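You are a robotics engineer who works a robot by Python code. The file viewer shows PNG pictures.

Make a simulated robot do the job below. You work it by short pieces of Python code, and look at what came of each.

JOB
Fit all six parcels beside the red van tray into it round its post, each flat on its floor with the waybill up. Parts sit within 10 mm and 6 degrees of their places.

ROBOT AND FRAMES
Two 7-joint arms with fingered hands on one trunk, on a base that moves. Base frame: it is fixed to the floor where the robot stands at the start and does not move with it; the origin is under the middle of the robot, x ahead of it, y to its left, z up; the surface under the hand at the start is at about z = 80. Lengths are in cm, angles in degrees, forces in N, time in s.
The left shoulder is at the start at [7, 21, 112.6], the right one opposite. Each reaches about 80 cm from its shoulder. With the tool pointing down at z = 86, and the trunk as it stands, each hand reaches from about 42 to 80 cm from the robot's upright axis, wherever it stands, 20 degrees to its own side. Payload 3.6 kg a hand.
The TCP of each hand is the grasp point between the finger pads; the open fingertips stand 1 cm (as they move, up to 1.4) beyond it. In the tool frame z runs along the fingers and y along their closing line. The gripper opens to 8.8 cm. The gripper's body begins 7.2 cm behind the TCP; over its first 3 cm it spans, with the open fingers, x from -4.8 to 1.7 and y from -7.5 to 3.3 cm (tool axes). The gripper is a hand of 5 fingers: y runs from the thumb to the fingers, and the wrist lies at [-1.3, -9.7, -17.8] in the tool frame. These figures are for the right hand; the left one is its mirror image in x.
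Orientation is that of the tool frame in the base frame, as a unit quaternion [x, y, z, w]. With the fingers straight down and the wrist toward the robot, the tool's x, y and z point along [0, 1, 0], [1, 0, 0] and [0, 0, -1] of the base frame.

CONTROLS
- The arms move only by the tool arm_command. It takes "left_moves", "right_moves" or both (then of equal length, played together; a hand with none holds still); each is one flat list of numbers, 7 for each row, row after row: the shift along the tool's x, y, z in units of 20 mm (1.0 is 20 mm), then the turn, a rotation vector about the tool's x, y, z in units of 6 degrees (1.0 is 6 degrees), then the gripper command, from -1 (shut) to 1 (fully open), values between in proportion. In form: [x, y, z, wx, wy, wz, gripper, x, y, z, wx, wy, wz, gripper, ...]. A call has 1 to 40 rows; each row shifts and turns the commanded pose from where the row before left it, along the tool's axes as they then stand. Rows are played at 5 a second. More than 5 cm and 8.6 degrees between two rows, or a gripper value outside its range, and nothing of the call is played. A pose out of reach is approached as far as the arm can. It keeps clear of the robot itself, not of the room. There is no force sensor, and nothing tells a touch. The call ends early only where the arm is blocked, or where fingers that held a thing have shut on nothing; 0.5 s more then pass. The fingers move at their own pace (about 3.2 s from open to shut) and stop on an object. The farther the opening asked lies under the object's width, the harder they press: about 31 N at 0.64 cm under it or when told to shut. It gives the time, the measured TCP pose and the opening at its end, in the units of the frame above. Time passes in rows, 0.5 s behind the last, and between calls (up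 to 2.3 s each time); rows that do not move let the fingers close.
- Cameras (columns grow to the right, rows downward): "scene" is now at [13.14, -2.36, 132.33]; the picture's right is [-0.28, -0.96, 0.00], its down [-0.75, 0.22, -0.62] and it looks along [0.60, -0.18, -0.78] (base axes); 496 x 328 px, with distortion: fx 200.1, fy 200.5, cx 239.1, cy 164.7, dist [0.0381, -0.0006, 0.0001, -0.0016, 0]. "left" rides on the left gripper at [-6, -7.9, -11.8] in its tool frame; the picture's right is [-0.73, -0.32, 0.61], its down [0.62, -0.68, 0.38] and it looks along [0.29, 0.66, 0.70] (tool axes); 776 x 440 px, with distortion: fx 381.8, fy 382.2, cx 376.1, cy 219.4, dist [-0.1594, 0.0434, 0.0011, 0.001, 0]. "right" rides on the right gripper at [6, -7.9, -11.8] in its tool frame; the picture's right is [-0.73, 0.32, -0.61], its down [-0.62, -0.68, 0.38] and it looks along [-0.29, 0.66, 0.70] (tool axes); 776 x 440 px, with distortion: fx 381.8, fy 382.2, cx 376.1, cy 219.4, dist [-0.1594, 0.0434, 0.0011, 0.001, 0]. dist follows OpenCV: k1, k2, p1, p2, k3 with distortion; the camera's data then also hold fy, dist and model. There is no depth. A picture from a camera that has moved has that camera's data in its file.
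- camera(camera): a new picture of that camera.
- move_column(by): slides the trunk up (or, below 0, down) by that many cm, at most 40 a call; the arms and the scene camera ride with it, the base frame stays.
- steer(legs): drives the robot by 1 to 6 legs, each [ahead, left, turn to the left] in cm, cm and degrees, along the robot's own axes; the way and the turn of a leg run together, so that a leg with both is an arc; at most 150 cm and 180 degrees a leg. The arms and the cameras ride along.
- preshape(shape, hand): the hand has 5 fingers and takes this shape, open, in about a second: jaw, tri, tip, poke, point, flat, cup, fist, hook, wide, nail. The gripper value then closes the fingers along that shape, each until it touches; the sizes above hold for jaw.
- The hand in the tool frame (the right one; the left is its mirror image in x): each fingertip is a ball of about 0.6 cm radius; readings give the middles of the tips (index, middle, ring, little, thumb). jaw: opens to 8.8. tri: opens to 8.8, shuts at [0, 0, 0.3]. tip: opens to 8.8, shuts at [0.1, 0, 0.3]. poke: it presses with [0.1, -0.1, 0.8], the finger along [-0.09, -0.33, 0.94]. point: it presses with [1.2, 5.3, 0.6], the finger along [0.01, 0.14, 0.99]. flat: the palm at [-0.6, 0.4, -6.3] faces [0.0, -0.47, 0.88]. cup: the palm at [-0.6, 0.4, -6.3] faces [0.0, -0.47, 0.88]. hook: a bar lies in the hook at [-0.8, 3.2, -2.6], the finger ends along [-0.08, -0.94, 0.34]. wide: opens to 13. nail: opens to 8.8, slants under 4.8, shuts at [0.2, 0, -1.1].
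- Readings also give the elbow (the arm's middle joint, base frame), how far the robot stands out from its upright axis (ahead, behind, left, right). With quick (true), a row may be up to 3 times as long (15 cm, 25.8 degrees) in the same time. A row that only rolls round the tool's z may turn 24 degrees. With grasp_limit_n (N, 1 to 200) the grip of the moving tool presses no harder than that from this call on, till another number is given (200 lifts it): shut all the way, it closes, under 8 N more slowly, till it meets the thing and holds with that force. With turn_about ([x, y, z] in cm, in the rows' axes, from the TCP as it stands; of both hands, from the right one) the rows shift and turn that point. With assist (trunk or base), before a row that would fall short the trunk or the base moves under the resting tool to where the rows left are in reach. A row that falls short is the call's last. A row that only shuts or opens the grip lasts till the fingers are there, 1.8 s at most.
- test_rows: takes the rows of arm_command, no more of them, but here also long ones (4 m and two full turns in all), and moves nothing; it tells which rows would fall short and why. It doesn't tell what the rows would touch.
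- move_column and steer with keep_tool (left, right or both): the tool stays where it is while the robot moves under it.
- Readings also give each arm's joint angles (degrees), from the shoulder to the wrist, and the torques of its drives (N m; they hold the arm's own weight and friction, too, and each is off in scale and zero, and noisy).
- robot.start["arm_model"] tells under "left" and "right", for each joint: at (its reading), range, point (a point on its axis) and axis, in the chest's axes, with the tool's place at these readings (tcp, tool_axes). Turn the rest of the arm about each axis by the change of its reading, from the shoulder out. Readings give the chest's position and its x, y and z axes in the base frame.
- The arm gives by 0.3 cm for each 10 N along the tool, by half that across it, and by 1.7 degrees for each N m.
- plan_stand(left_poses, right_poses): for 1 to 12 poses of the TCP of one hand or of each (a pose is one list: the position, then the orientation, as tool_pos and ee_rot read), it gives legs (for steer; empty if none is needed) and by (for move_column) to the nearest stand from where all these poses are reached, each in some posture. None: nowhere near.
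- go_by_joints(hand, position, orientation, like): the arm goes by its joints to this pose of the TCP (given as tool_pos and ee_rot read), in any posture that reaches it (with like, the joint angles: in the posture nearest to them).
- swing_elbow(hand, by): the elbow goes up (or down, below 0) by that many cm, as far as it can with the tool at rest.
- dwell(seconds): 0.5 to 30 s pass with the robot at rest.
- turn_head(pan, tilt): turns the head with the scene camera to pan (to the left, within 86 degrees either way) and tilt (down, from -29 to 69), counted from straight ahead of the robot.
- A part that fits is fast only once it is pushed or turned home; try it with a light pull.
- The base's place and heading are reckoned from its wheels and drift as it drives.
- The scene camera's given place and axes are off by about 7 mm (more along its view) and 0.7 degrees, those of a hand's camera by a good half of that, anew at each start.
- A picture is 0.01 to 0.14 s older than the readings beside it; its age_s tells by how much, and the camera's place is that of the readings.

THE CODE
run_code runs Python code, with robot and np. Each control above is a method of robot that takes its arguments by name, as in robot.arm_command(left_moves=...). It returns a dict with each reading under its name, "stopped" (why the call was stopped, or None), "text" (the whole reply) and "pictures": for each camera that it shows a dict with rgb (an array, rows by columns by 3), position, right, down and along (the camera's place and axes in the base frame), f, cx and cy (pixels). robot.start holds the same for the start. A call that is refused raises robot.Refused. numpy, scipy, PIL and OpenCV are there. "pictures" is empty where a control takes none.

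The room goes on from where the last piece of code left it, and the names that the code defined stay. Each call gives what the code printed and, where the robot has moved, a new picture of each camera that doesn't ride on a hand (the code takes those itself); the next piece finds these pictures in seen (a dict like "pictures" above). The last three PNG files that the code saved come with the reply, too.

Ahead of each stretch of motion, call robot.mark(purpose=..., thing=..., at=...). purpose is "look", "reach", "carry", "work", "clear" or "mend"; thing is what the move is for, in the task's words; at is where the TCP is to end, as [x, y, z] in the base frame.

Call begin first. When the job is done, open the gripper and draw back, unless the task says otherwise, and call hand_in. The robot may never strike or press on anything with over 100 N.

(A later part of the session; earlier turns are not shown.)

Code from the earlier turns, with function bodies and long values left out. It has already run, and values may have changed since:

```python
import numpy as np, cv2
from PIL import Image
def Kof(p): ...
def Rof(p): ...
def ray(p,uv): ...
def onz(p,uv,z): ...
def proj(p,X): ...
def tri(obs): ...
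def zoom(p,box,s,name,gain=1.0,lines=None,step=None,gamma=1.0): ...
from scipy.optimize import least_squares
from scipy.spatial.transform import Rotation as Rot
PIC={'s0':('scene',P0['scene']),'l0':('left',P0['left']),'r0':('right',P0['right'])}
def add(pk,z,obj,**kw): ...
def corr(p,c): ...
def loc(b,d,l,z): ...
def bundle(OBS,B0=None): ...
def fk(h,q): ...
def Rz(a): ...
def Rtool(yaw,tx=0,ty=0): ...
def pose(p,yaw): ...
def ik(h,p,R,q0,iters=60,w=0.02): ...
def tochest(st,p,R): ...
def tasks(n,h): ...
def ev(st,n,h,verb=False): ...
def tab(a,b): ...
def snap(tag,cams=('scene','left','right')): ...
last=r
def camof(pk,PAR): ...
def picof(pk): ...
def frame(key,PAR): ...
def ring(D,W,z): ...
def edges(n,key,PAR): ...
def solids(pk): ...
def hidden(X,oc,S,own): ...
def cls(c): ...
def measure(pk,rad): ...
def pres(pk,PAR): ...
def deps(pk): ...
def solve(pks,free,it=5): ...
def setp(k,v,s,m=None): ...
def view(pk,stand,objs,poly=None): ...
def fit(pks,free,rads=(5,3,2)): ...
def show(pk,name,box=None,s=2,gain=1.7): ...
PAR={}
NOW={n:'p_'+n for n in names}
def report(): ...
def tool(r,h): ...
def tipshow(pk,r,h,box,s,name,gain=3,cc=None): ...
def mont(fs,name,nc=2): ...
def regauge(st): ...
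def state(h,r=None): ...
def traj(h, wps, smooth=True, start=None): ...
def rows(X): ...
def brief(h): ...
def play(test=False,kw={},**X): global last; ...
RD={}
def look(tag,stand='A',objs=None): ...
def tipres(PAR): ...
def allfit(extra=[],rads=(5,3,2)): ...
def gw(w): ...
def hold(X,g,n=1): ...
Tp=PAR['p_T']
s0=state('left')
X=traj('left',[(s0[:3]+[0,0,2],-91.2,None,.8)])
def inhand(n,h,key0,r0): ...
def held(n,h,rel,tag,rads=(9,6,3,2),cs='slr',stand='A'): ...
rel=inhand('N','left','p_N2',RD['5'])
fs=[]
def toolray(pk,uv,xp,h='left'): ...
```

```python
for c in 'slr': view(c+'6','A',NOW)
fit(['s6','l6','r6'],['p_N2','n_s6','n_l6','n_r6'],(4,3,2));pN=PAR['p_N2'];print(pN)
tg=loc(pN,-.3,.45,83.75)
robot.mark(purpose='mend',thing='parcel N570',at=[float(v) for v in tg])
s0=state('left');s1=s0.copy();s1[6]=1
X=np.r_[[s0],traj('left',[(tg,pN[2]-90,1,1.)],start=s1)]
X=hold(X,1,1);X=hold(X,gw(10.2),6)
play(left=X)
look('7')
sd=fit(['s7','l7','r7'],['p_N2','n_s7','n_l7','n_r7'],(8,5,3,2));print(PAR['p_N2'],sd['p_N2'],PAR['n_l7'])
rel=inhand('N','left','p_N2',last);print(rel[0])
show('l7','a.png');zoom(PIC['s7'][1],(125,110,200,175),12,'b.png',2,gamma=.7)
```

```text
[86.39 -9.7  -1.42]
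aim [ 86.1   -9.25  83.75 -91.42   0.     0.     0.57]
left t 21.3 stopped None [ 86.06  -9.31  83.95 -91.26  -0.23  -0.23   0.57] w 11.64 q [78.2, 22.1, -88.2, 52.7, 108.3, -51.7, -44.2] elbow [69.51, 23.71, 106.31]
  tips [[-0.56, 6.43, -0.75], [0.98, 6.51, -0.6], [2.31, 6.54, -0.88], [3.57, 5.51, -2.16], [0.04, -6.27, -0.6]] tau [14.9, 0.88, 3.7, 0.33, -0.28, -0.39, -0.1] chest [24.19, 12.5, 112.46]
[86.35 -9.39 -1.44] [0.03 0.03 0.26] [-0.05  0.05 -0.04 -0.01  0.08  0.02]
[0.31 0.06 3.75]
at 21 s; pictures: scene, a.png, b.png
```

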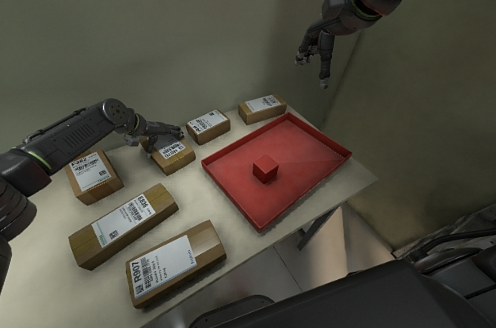

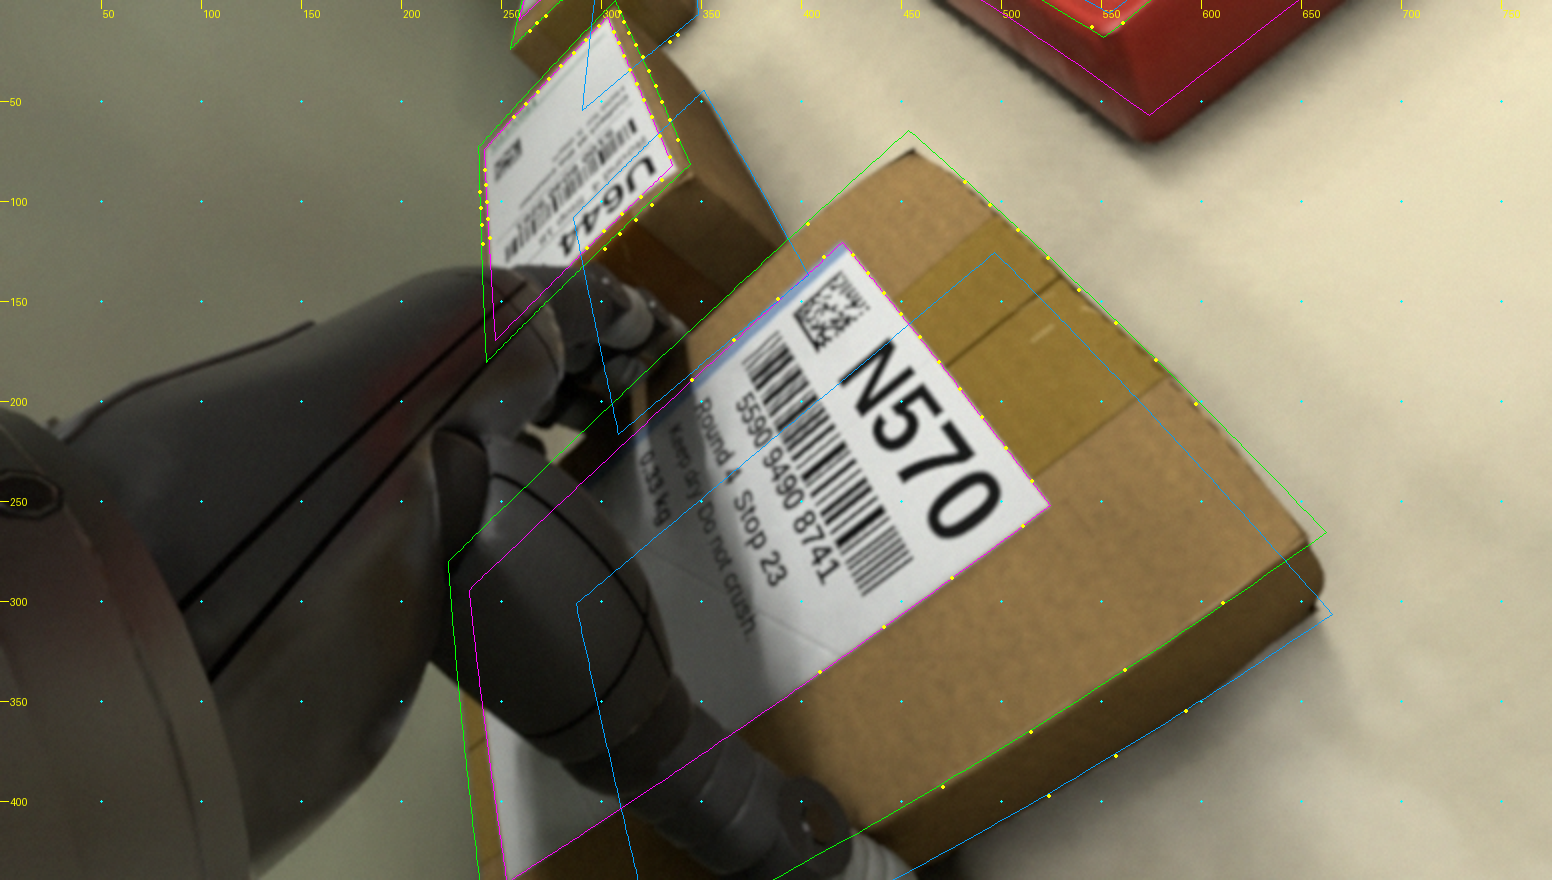

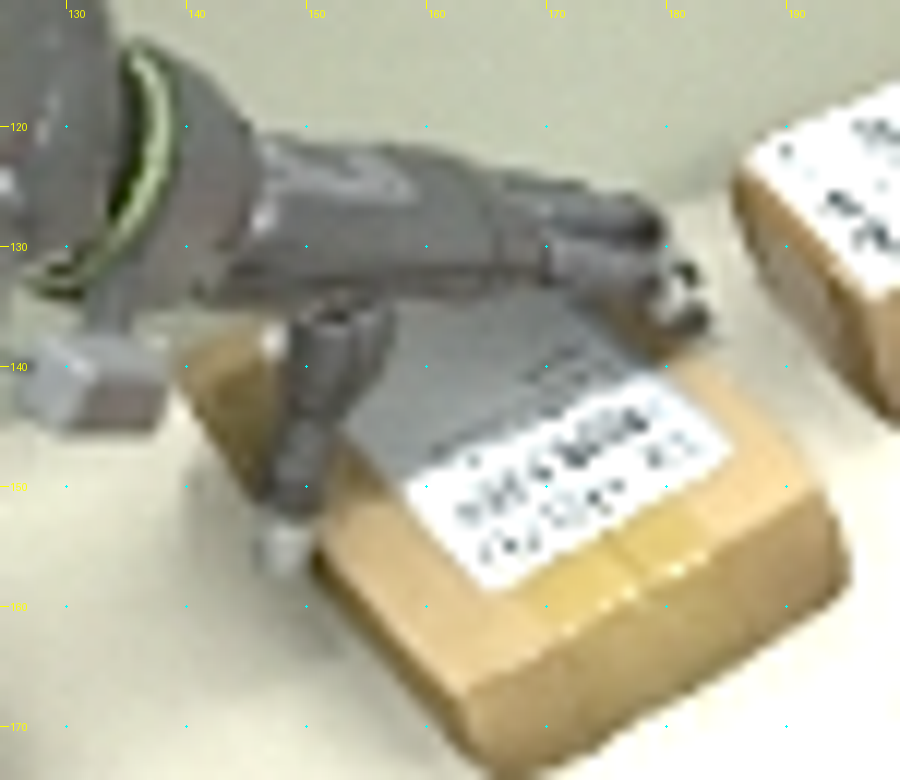

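```python
robot.mark(purpose='carry',thing='parcel N570',at=[float(v) for v in loc(Tp,7.9,11.6,84.4)])
s0=X[-1].copy()
X=traj('left',[(s0[:3]+[0,0,2],s0[3],None,.7)],start=s0)
play(left=X)
rel2=held('N','left',rel,'8');print(rel2[0])
show('l8','a.png')
```

```text
aim [ 86.1   -9.25  85.75 -91.42   0.     0.     0.57]
left t 23.0 stopped None [ 85.82  -9.5   86.28 -91.26   0.46   0.11   0.57] w 9.8 q [80.6, 22.5, -88.2, 54.3, 107.4, -53.6, -41.6] elbow [69.73, 23.24, 107.59]
  tips [[-0.41, 5.12, -0.02], [1.03, 5.26, 0.09], [2.34, 5.53, -0.29], [3.58, 5.0, -1.62], [0.03, -3.41, 0.33]] tau [9.36, 3.0, 0.01, -0.88, -0.85, -1.29, -0.17] chest [24.06, 12.44, 112.56]
expected [86.14 -9.53 -1.44 82.53  0.69 -0.33] 
seen [86.4  -9.13 -1.62 81.12 -7.66 -0.96] sd [0.08 0.07 0.29 0.08 0.7  0.8 ]
[ 0.56 -0.34  5.17]
at 23 s; pictures: scene, a.png
```

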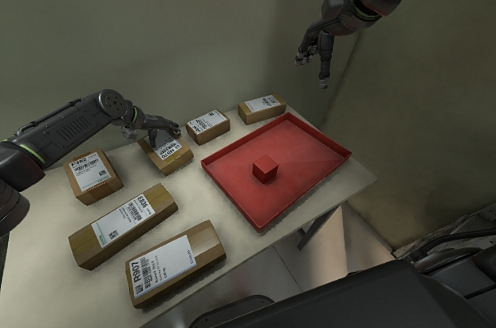

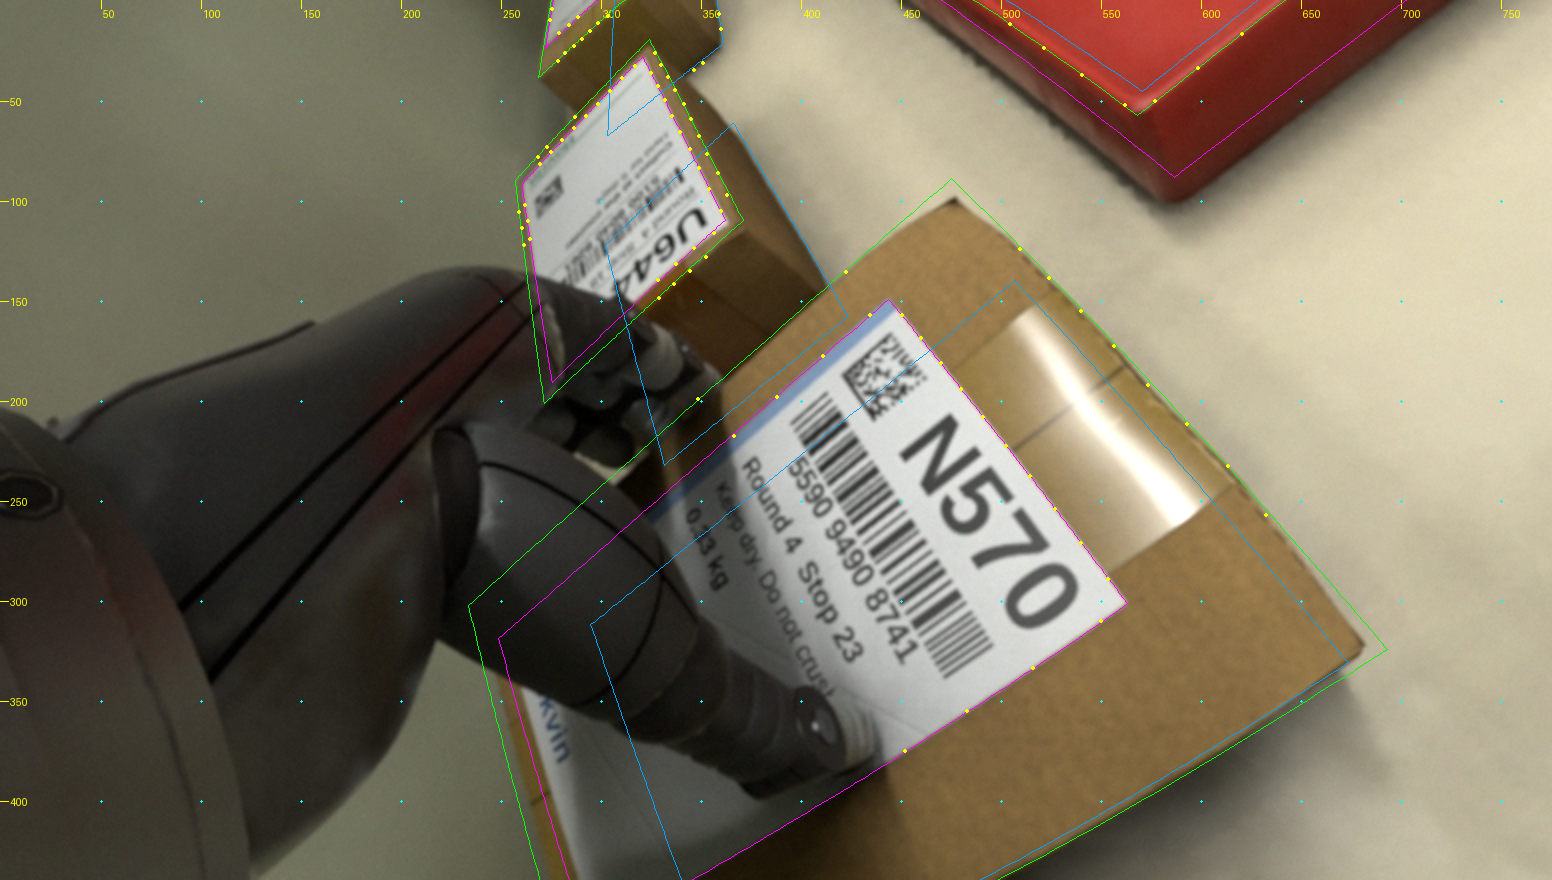

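```python
def wrench(r,r0,h):
    t,Rc,pts,axs=fk(h,r[h+'_joint angles']);J=np.r_[np.cross(axs,(t-pts)/100).T,axs.T]
    dt=np.array(r[h+'_joint torques'])-r0
    w=1/np.array([.4,.3,.3,.15,.06,.08,.04])
    A=np.r_[J.T*w[:,None],np.diag([1/20]*3+[1/1.]*3)];x=np.linalg.lstsq(A,np.r_[-dt*w,np.zeros(6)],rcond=None)[0]
    return Rc.T@x[:3],Rc.T@x[3:],np.sqrt(np.diag(np.linalg.inv(A.T@A)))
base=(np.array(RD['4']['left_joint torques'])+RD['6']['left_joint torques'])/2
for k in '3578': print(k,wrench(RD[k],base,'left'))
fs=[]
for k in ('l7','l8'):
    zoom(PIC[k][1],(260,120,480,440),4,'t_'+k+'.png',3,gamma=.7);fs.append('t_'+k+'.png')
zoom(PIC['s8'][1],(125,110,200,175),12,'b.png',2,gamma=.7)
zoom(PIC['r8'][1],(0,0,160,130),6,'c.png',1.8)
mont(fs,'a.png',2)
print(RD['7']['text'])
```

```text
3 (array([  3.48,   3.22, -25.99]), array([-0.44, -0.45,  0.35]), array([1.45, 0.54, 0.68, 0.14, 0.26, 0.17]))
5 (array([ 3.1 ,  2.74, -2.14]), array([ 0.47, -0.47,  0.34]), array([1.88, 0.62, 0.73, 0.14, 0.33, 0.19]))
7 (array([ 0.02,  1.15, -4.56]), array([-0.17,  0.06, -0.02]), array([1.8 , 0.61, 0.71, 0.14, 0.32, 0.18]))
8 (array([ -1.25,   4.47, -14.04]), array([ 0.22,  0.42, -0.19]), array([1.75, 0.62, 0.68, 0.14, 0.32, 0.17]))
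t: 21.3
left_tool_pos: [86.06, -9.31, 83.95]
left_ee_rot: [1.0, -0.011, -0.002, 0.002]
left_width: 11.64
left_shape: wide
left_fingertips: [[-0.56, 6.43, -0.75], [0.98, 6.51, -0.6], [2.31, 6.54, -0.88], [3.57, 5.51, -2.16], [0.04, -6.27, -0.6]]
left_joint angles: [78.2, 22.1, -88.2, 52.7, 108.3, -51.7, -44.2]
left_joint torques: [14.9, 0.88, 3.7, 0.33, -0.28, -0.39, -0.1]
left_elbow: [69.51, 23.71, 106.31]
right_tool_pos: [53.99, -33.24, 113.35]
right_ee_rot: [0.851, 0.525, 0.0, -0.001]
right_width: 8.76
right_shape: jaw
right_fingertips: [[0.52, 4.84, 0.18], [-0.79, 5.06, 0.35], [-2.3, 5.01, 0.0], [-3.62, 4.76, -1.57], [0.03, -5.0, 0.14]]
right_joint angles: [-8.6, 128.3, 25.9, 116.0, 104.8, -56.4, 44.8]
right_joint torques: [6.52, 6.81, 5.31, -3.2, -0.32, 0.41, 0.02]
right_elbow: [15.3, -32.55, 131.89]
left joints allow a turn about the tool's z of: [20.0, -130.0]
trunk travel left (down, up): [-66.1, 27.9]
robot x, y, heading: [24.04, 12.72, -26.4]
stands out: [71.7, 26.7, 36.3, 52.4]
chest position: [24.19, 12.5, 112.46]
chest axes: [[0.8938, -0.4484, -0.0024], [0.4484, 0.8938, 0.0011], [0.0017, -0.002, 1.0]]
head pan, tilt: [-16.4, 51.2]
at 23 s; pictures: b.png, c.png, a.png
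```

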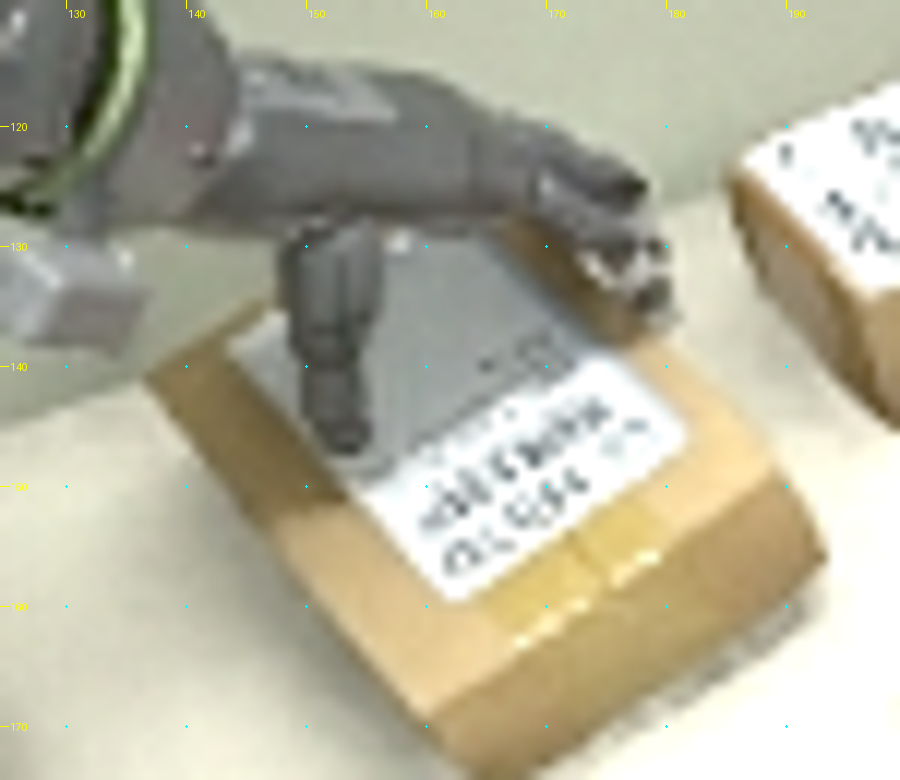

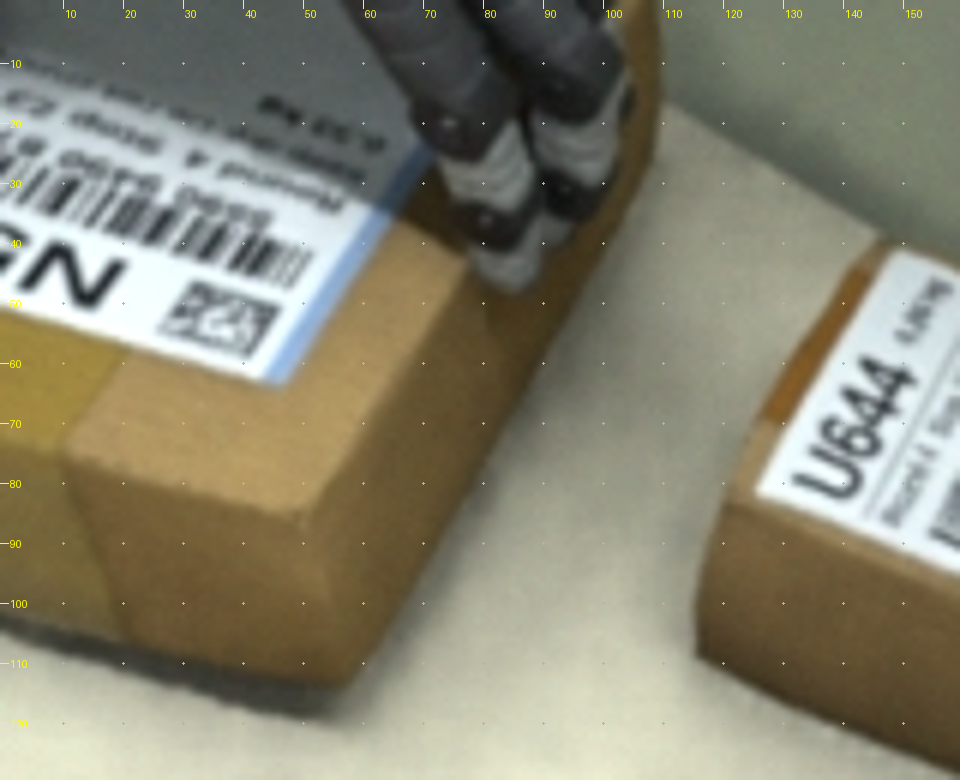

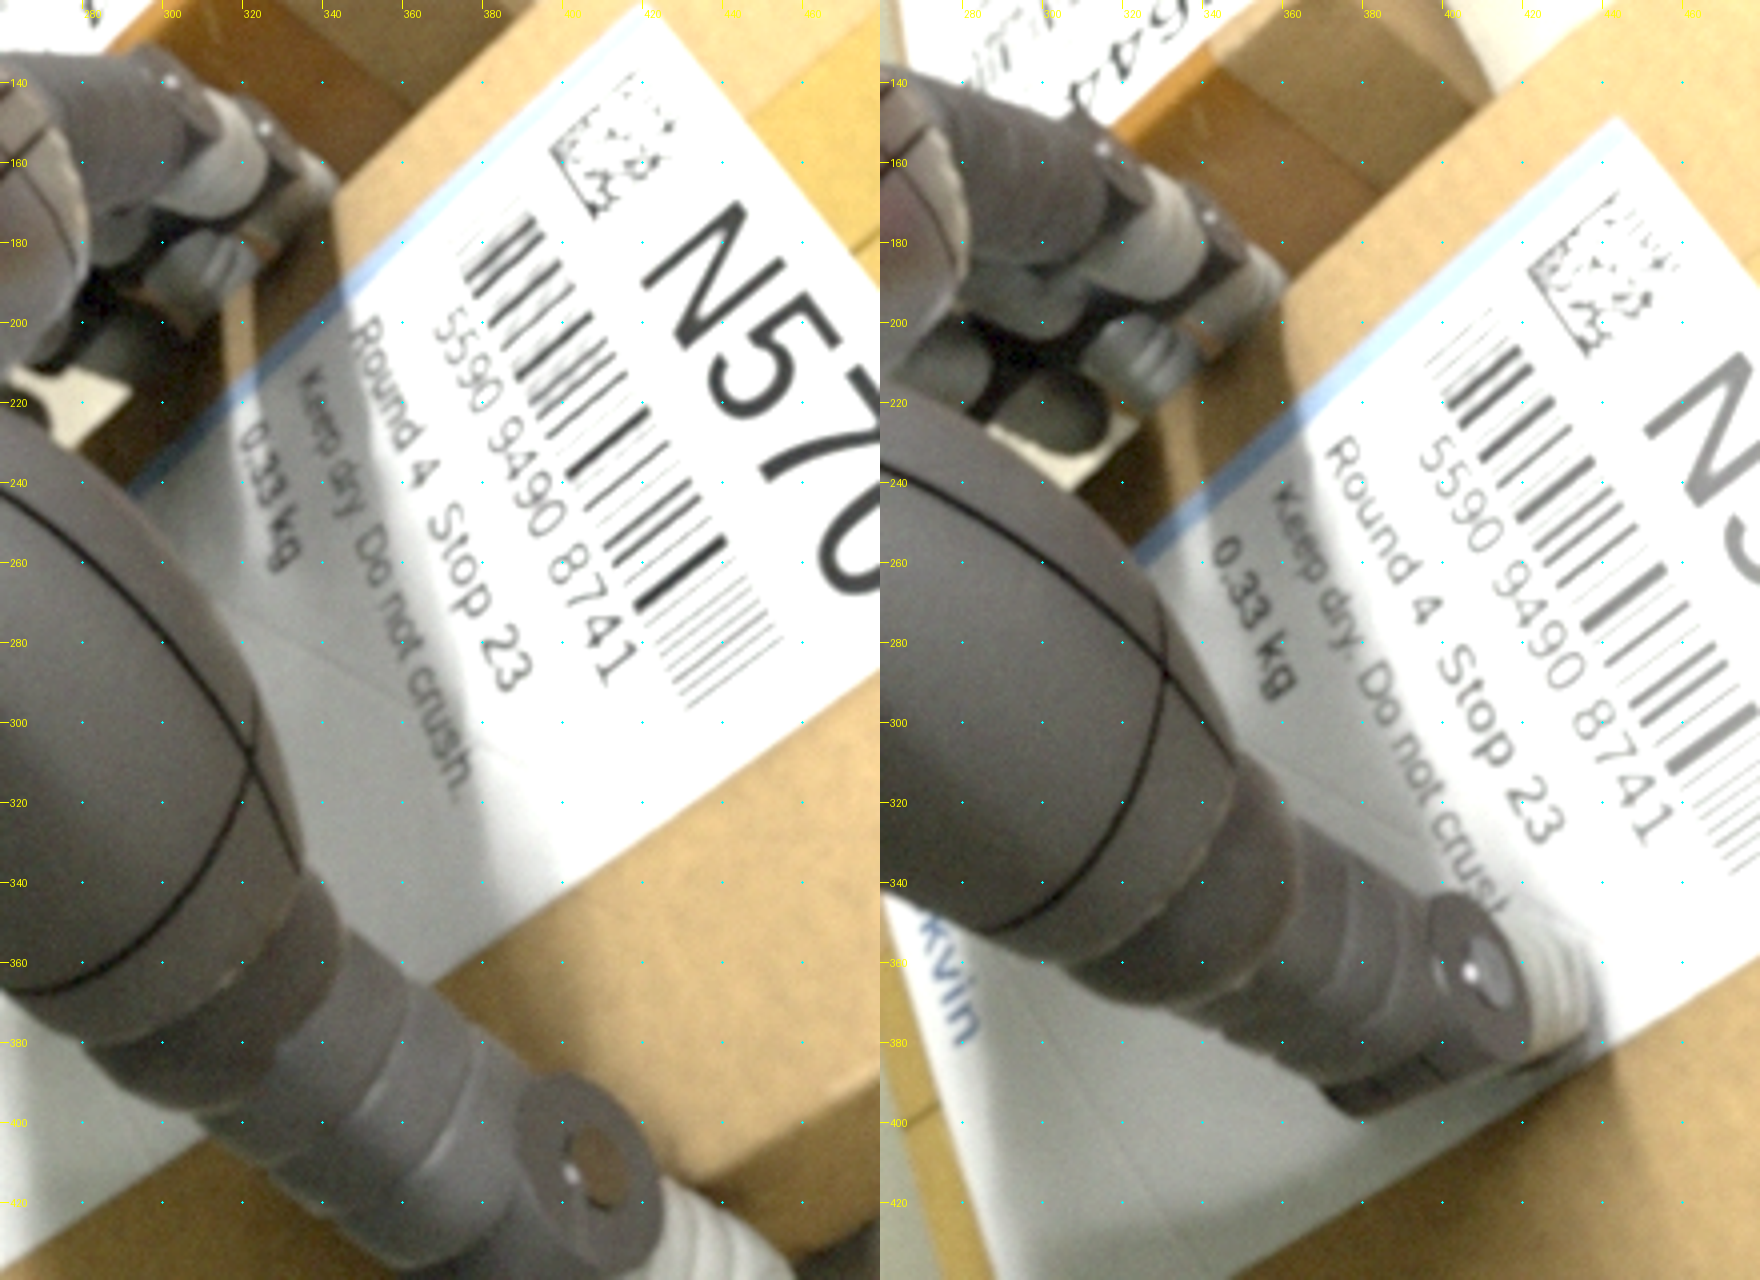

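```python
s0=X[-1].copy()
tg=s0[:3]+Rtool(s0[3])@[0,.6,.65]
robot.mark(purpose='mend',thing='parcel N570',at=[float(v) for v in tg])
X=traj('left',[(tg,(s0[3],7.,0),None,.5)],start=s0)
X=hold(X,1,3)
play(left=X)
NOW['N']='p_N3';setp('p_N3',[86.4,-9.2,-1.5],[3,3,10]);look('9')
sd=fit(['s9','l9','r9'],['p_N3','n_s9','n_l9','n_r9'],(10,8,5,3,2));print(PAR['p_N3'],sd['p_N3'],PAR['n_l9'])
show('l9','a.png')
```

```text
aim [ 86.09  -9.85  85.1  -91.42   7.     0.     1.  ]
left t 24.9 stopped None [ 86.13  -9.86  85.01 -91.26   6.99  -0.08   1.  ] w 12.97 q [81.7, 16.8, -90.5, 47.0, 105.5, -58.3, -40.8] elbow [69.43, 20.56, 107.98]
  tips [[-0.5, 6.95, -1.33], [0.97, 7.05, -1.13], [2.22, 7.16, -1.33], [3.94, 6.64, -3.32], [-0.01, -7.11, -1.34]] tau [18.28, 0.1, 4.83, 0.8, 0.15, 0.18, -0.01] chest [24.22, 12.47, 112.43]
[86.33 -7.95 -2.31] [0.03 0.03 0.27] [-0.04  0.03 -0.11 -0.02  0.07  0.03]
at 25 s; pictures: scene, a.png
```

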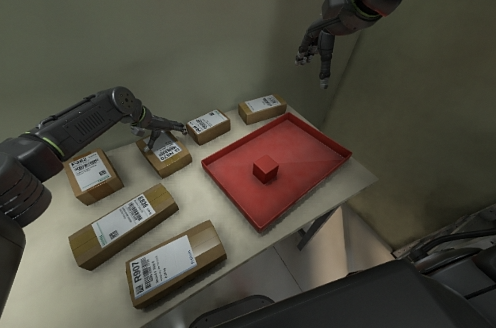

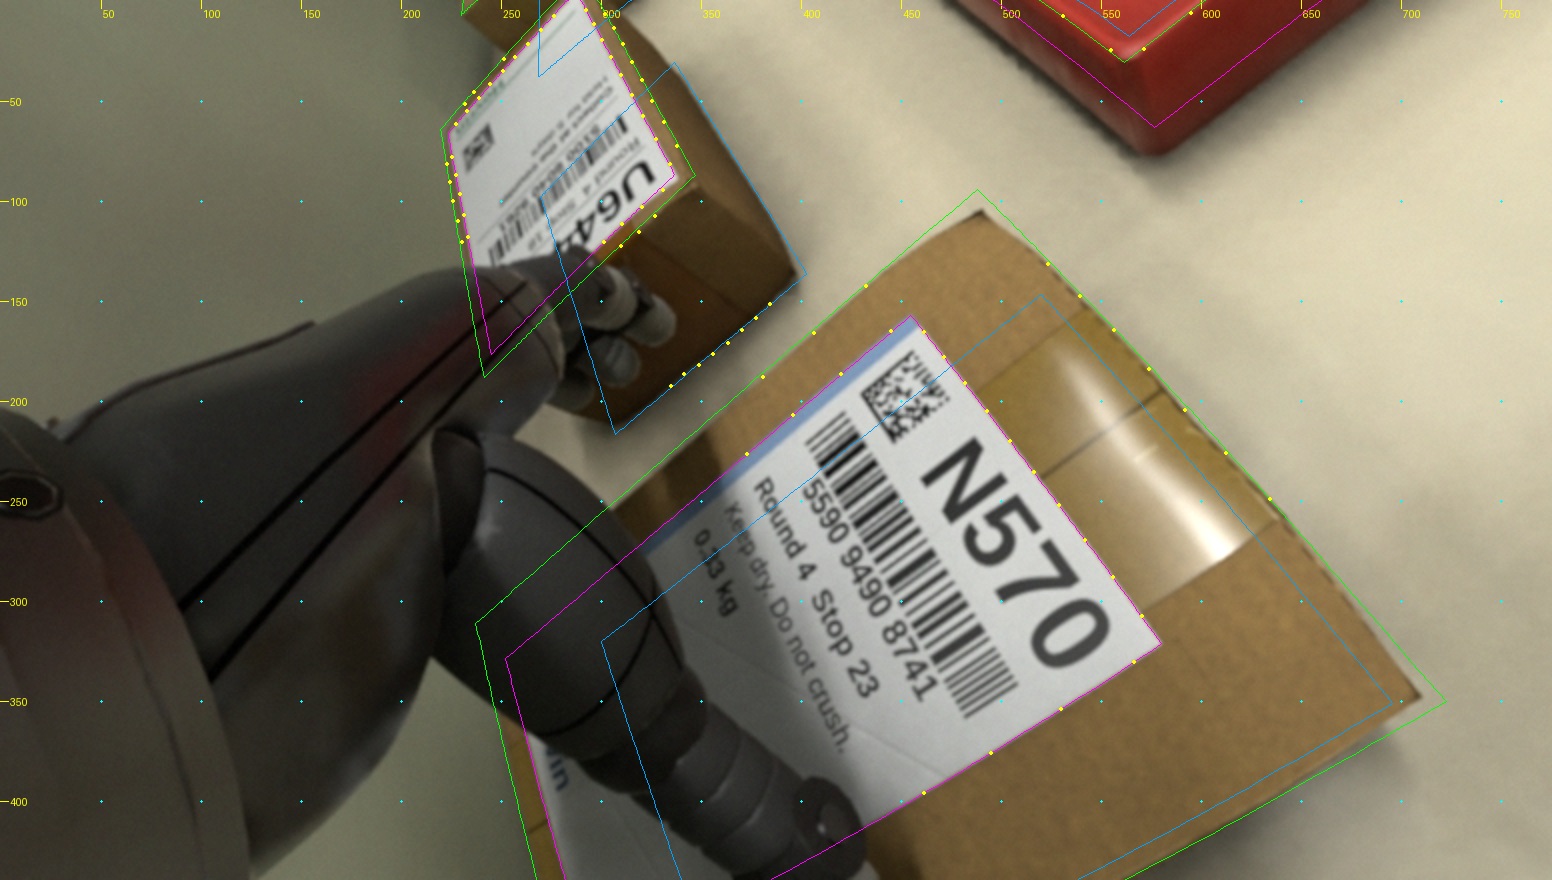

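```python
pN=PAR['p_N3']
tg=loc(pN,-.3,.5,83.72)
robot.mark(purpose='mend',thing='parcel N570',at=[float(v) for v in tg])
X=traj('left',[(loc(pN,-.3,.3,85.0),(pN[2]-90,3,0),1,1.3),(tg,pN[2]-90,1,1.)])
X=hold(X,1,1);X=hold(X,gw(10.2),6)
play(left=X,kw=dict(grasp_limit_n=7.5))
look('10')
sd=fit(['s10','l10','r10'],['p_N3','n_s10','n_l10','n_r10'],(8,5,3,2));print(PAR['p_N3'],sd['p_N3'],PAR['n_l10'])
rel=inhand('N','left','p_N3',last);print(rel[0],wrench(last,base,'left')[:2])
zoom(PIC['l10'][1],(260,120,480,440),4,'a.png',3,gamma=.7)
```

```text
aim [ 86.05  -7.44  83.72 -92.31   0.     0.     0.57]
left t 28.7 stopped None [ 85.89  -7.34  83.94 -92.29  -0.11   0.23   0.57] w 11.7 q [77.4, 25.9, -86.9, 57.4, 106.7, -52.2, -44.2] elbow [69.72, 25.45, 106.21]
  tips [[-0.47, 6.51, -0.74], [1.02, 6.46, -0.63], [2.38, 6.47, -0.86], [3.63, 5.72, -2.28], [-0.06, -6.43, -0.71]] tau [15.45, 1.78, 4.38, 0.63, -0.25, -0.14, -0.07] chest [24.17, 12.48, 112.43]
[86.33 -7.53 -2.18] [0.03 0.03 0.26] [-0.03  0.02 -0.07 -0.05  0.07  0.01]
[0.44 0.17 3.74] (array([ 4.52,  4.82, -2.4 ]), array([ 0.47, -0.87,  0.57]))
at 29 s; pictures: scene, a.png
```

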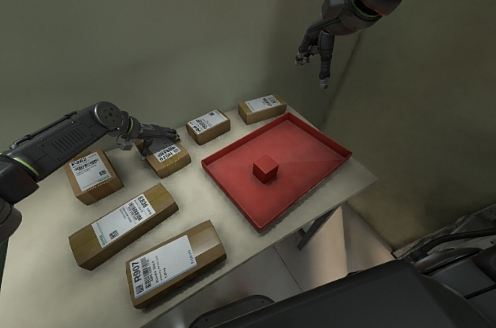

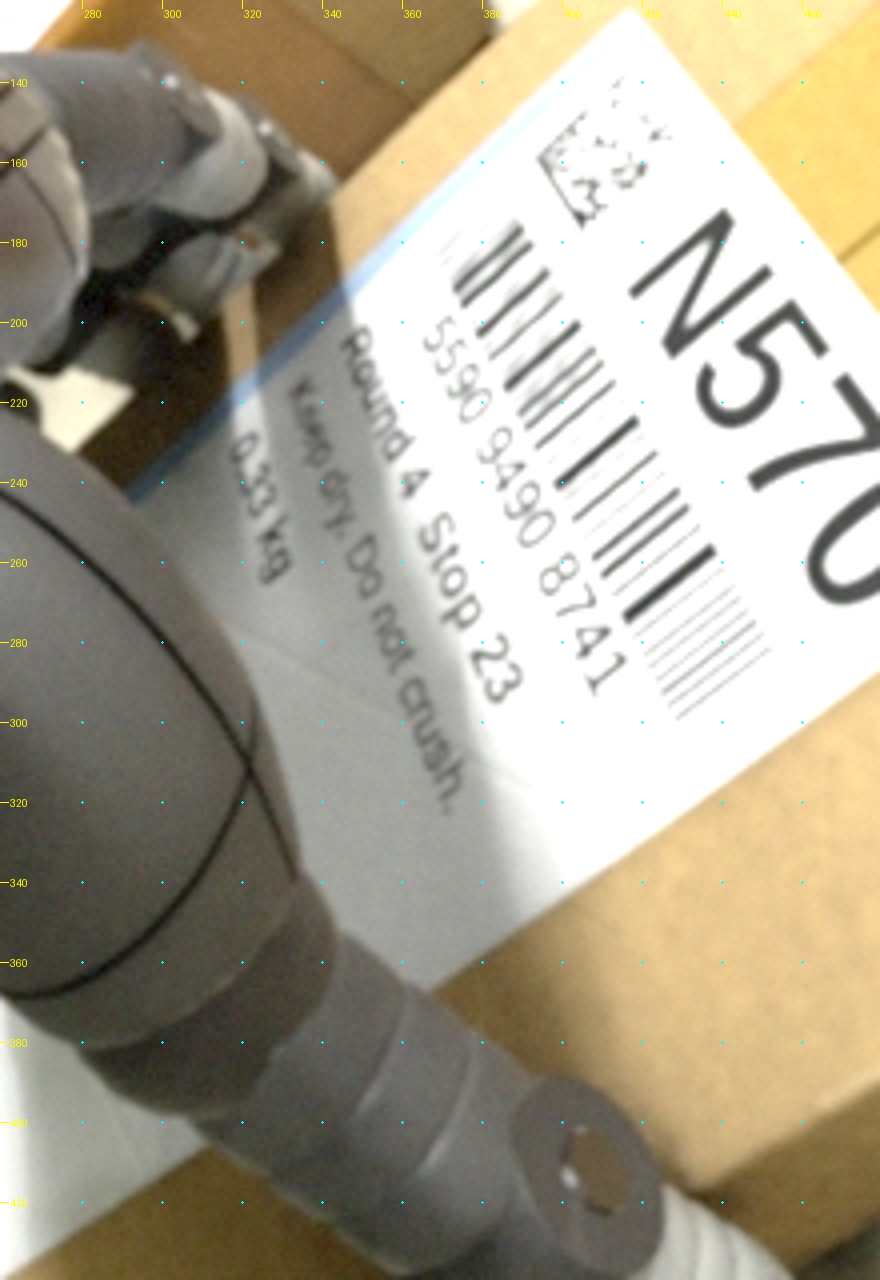

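```python
def tcp_for(rel,pos,yaw):
    R=Rz(yaw)@rel[1].T;t=np.array(pos)-R@rel[0]
    f=lambda v:Rot.from_matrix(Rtool(*v).T@R).as_rotvec()
    return t,least_squares(f,[np.degrees(np.arctan2(R[1,1],R[0,1])),0,0]).x
s0=X[-1].copy()
t,o=tcp_for(rel,[84.5,-4.2,80.2],Tp[2]+90);t[2]=83.7
robot.mark(purpose='work',thing='parcel N570',at=[float(v) for v in t])
X=traj('left',[((s0[:3]*.25+t*.75),s0[3]+35,None,1.),(t,o[0],None,1.)],start=s0)
r=play(test=True,left=X)
if 'every row is in reach' in r['text']:
    play(left=X,kw=dict(grasp_limit_n=12))
    rel2=held('N','left',rel,'11',rads=(14,9,6,3,2));print(rel2[0])
    show('l11','a.png');show('s11','b.png',(50,60,370,320),4,1.3)
```

```text
13 every row is in reach
left fingertips at the last pose, as now bent (base frame): [[90.6, -5.6, 84.6], [90.7, -4.2, 84.4], [90.9, -2.9, 84.7], [90.2, -1.5, 86.0], [77.8, -4.0, 84.4]]
aim [84.29 -4.64 83.7  -4.88  0.    0.    0.57]
left t 31.8 stopped None [84.22 -4.6  83.91 -5.59 -0.34 -0.31  0.57] w 11.4 q [86.3, 26.8, -104.2, 87.0, 48.3, -72.1, 93.8] elbow [70.39, 25.86, 109.87]
  tips [[-0.49, 6.38, -0.68], [0.86, 6.33, -0.43], [2.32, 6.41, -0.78], [3.6, 5.52, -2.09], [-0.01, -6.34, -0.67]] tau [14.18, 0.46, 4.29, -0.52, -0.02, -0.46, 0.14] chest [24.12, 12.58, 112.59]
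expected [84.45 -4.2  84.52 80.17 -0.23  0.54] 
seen [84.29 -4.07 83.54 80.27  0.78  0.09] sd [0.11 0.06 0.29 0.09 0.55 0.61]
[ 0.55 -0.01  3.64]
at 32 s; pictures: scene, a.png, b.png
```

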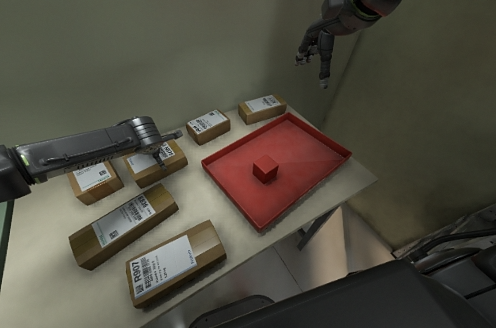

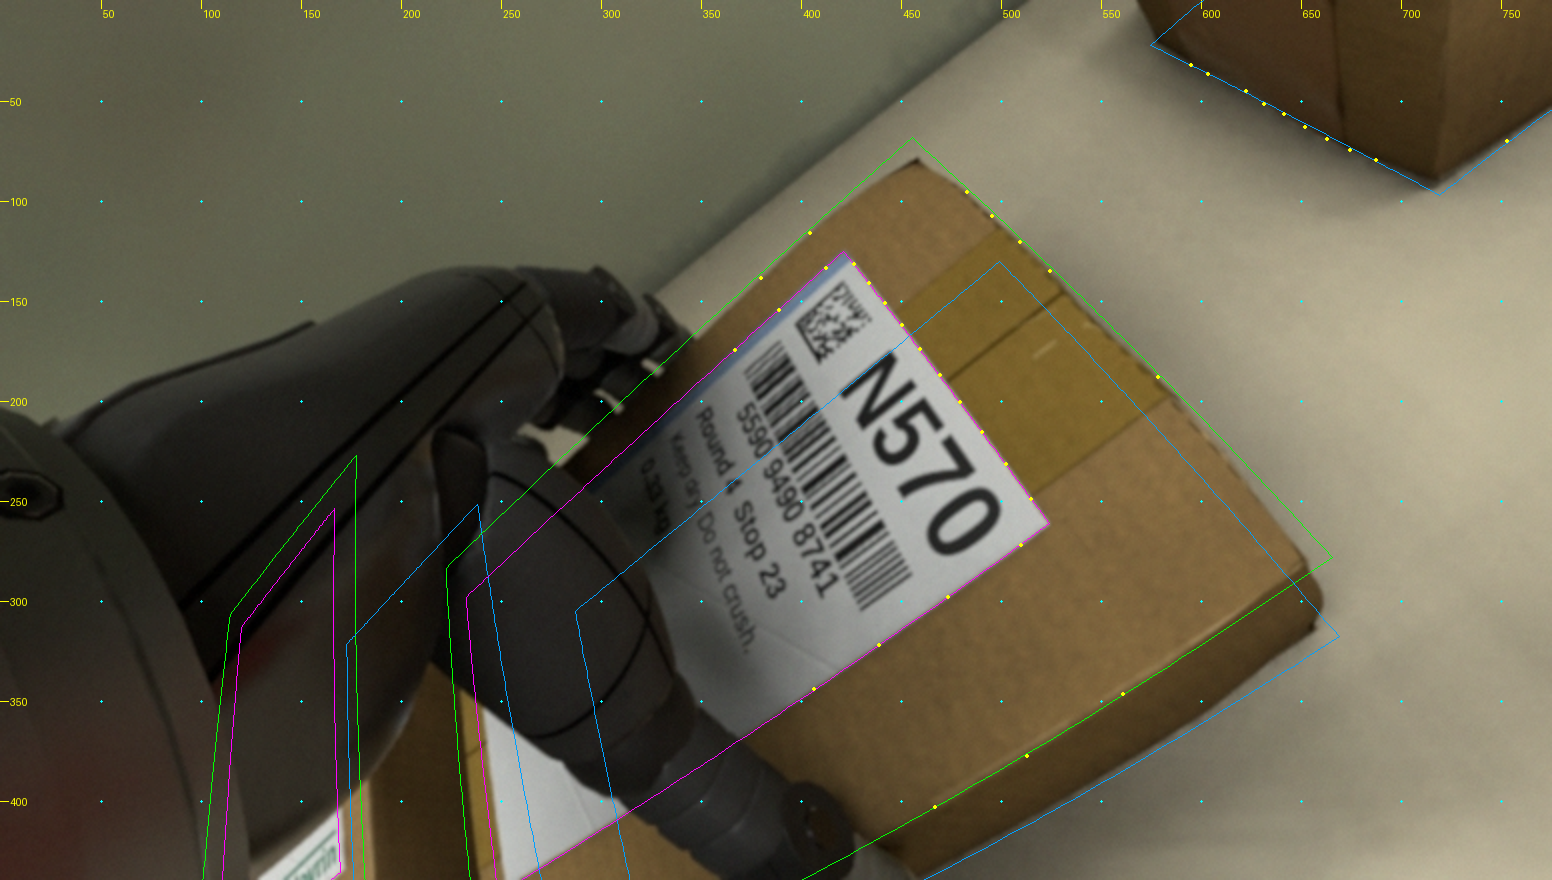

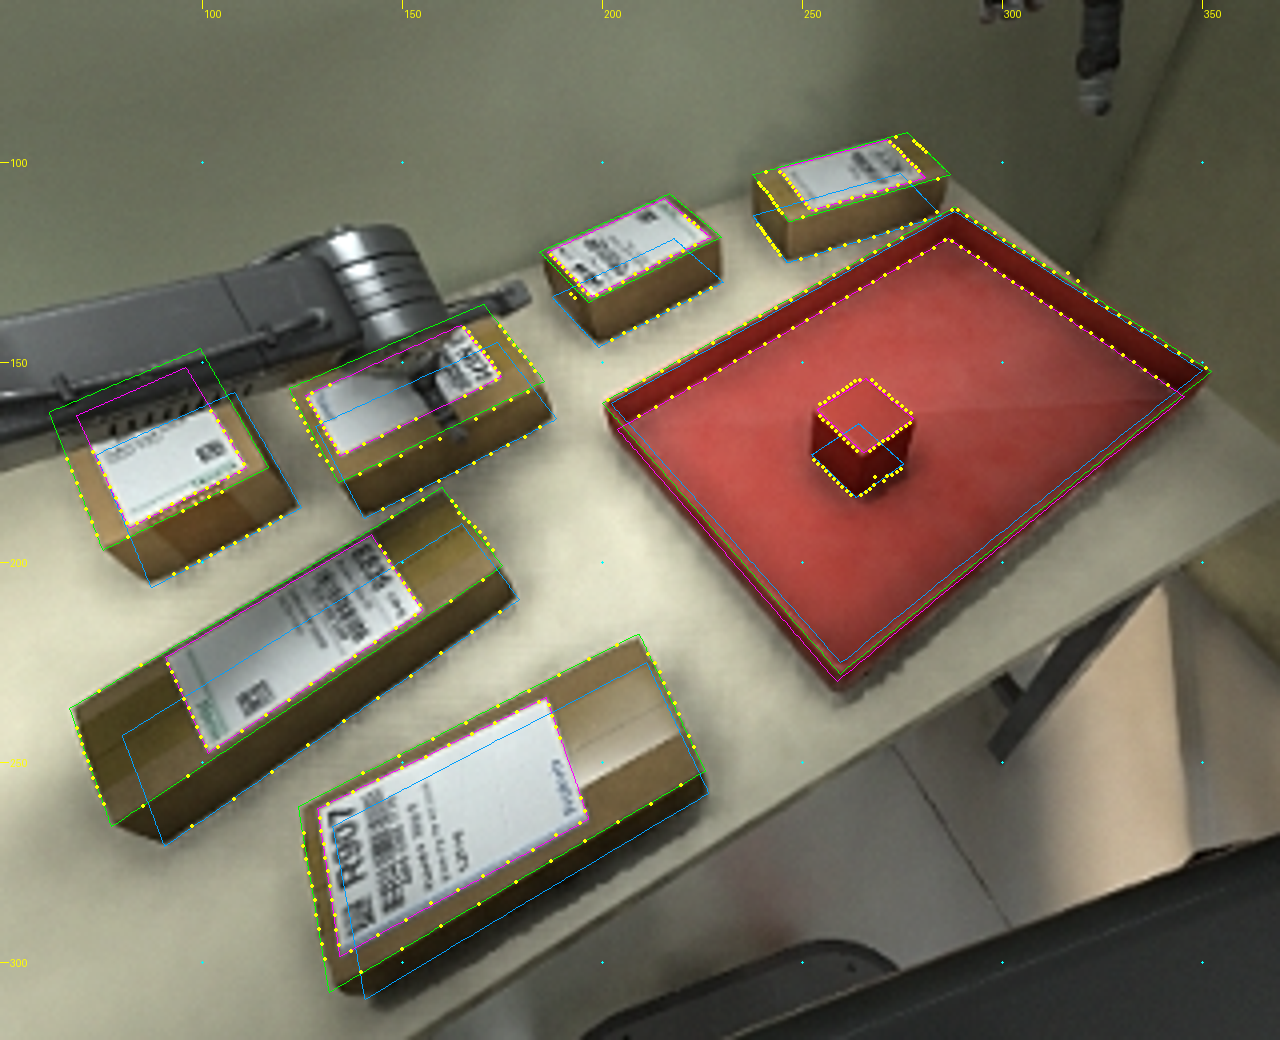

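```python
rel=rel2
s0=X[-1].copy()
robot.mark(purpose='carry',thing='parcel N570',at=[float(v) for v in loc(Tp,7.9,11.3,84.4)])
X=traj('left',[(s0[:3]+[0,0,.75],s0[3],None,.4)],start=s0)
play(left=X)
rel2=held('N','left',rel,'12',rads=(14,9,6,3,2));print(rel2[0])
show('l12','a.png')
```

```text
aim [84.29 -4.64 84.45 -4.88  0.    0.    0.57]
left t 33.0 stopped None [84.15 -4.61 84.48 -5.11 -0.01 -0.16  0.57] w 11.3 q [90.8, 25.7, -109.4, 87.2, 52.3, -70.3, 96.2] elbow [70.32, 25.16, 111.78]
  tips [[-0.52, 6.14, -0.56], [0.98, 6.2, -0.38], [2.36, 6.25, -0.72], [3.55, 5.15, -2.02], [-0.23, -6.34, -0.55]] tau [17.25, -0.15, 6.34, -0.53, -0.81, -0.1, 0.02] chest [24.32, 12.45, 112.32]
expected [84.19 -4.07 84.03 80.84  1.11 -0.05] 
seen [84.33 -4.12 85.74 80.33 -0.57  0.27] sd [0.11 0.06 0.29 0.09 0.55 0.6 ]
[0.51 0.14 4.15]
at 33 s; pictures: scene, a.png
```

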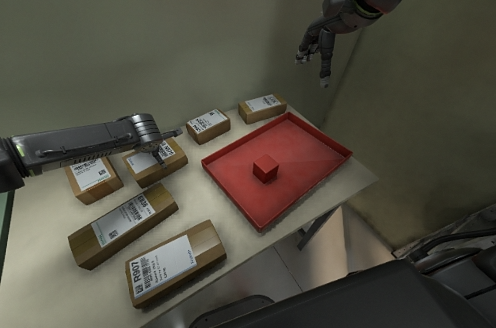

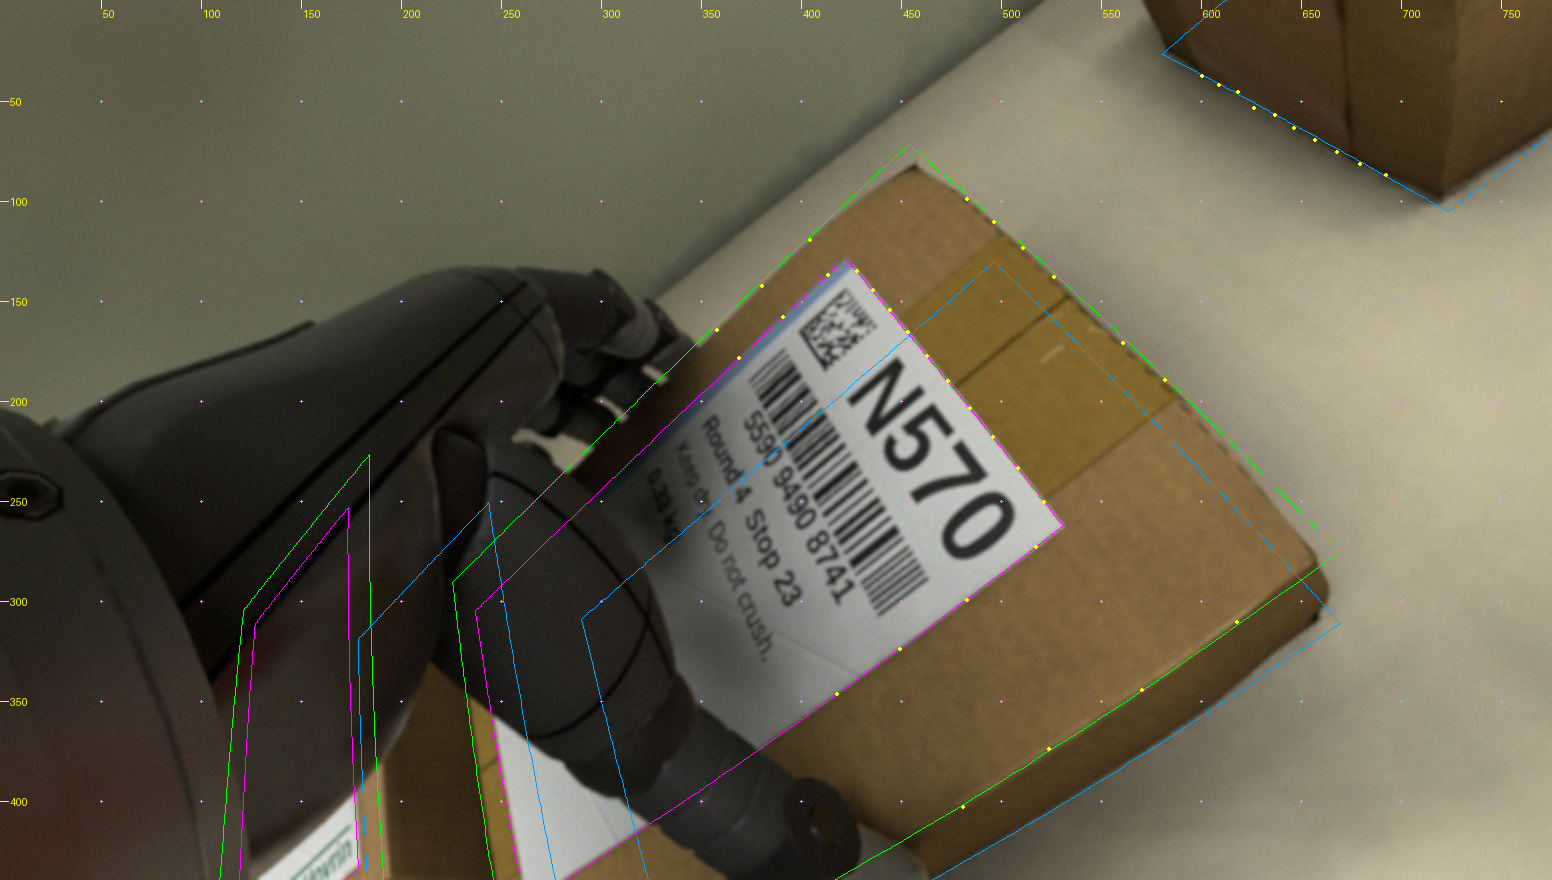

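```python
pF=PAR['p_F']
robot.mark(purpose='reach',thing='parcel F362',at=[float(v) for v in loc(pF,-1.15,0,84.3)])
s0=state('left');s1=s0.copy();s1[6]=1
X=np.r_[[s0],traj('left',[(s0[:3]+[0,0,3],s0[3]-3,1,1.6),(loc(pF,-1.15,0,87.3),pF[2]-90,gw(12.4),3.5)],start=s1)]
r=play(test=True,left=X)
if 'every row is in reach' in r['text']:
    play(left=X,kw=dict(grasp_limit_n=200))
    NOW['N']='p_N4';setp('p_N4',[84.33,-4.12,85.5],[3,3,10]);look('13')
    setp('p_F2',PAR['p_F'],[3,3,10]);NOW['F']='p_F2'
    for c in 'slr': view(c+'13','A',NOW)
    sd=fit(['s13','l13','r13'],['p_N4','p_F2','n_s13','n_l13','n_r13'],(10,8,5,3,2));print(PAR['p_N4'],PAR['p_F2'],sd['p_F2'],PAR['n_l13'])
    show('l13','a.png');show('s13','b.png',(30,60,370,320),4,1.3)
```

```text
16 every row is in reach
left fingertips at the last pose, as now bent (base frame): [[89.8, 6.5, 87.9], [91.3, 6.4, 87.7], [92.6, 6.3, 88.0], [94.0, 7.2, 89.3], [90.9, 18.9, 87.9]]
aim [ 90.7   12.57  87.3  -93.65   0.     0.     0.91]
left t 37.6 stopped None [ 90.78  12.7   87.37 -93.44  -0.11   0.23   0.91] w 12.65 q [83.6, 51.9, -93.4, 66.0, 123.2, -60.4, -64.3] elbow [68.6, 39.01, 110.1]
  tips [[-0.46, 6.84, -1.05], [0.93, 6.85, -0.94], [2.31, 7.01, -1.18], [3.74, 6.28, -2.75], [-0.01, -6.97, -1.13]] tau [14.61, 0.76, 6.12, 0.3, 0.26, -0.06, -0.14] chest [24.32, 12.66, 112.58]
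[84.32 -4.09 85.7 ] [91.86 12.53 -3.47] [0.03 0.04 0.28] [ 0.01 -0.01 -0.05 -0.07  0.04  0.02]
at 38 s; pictures: scene, a.png, b.png
```

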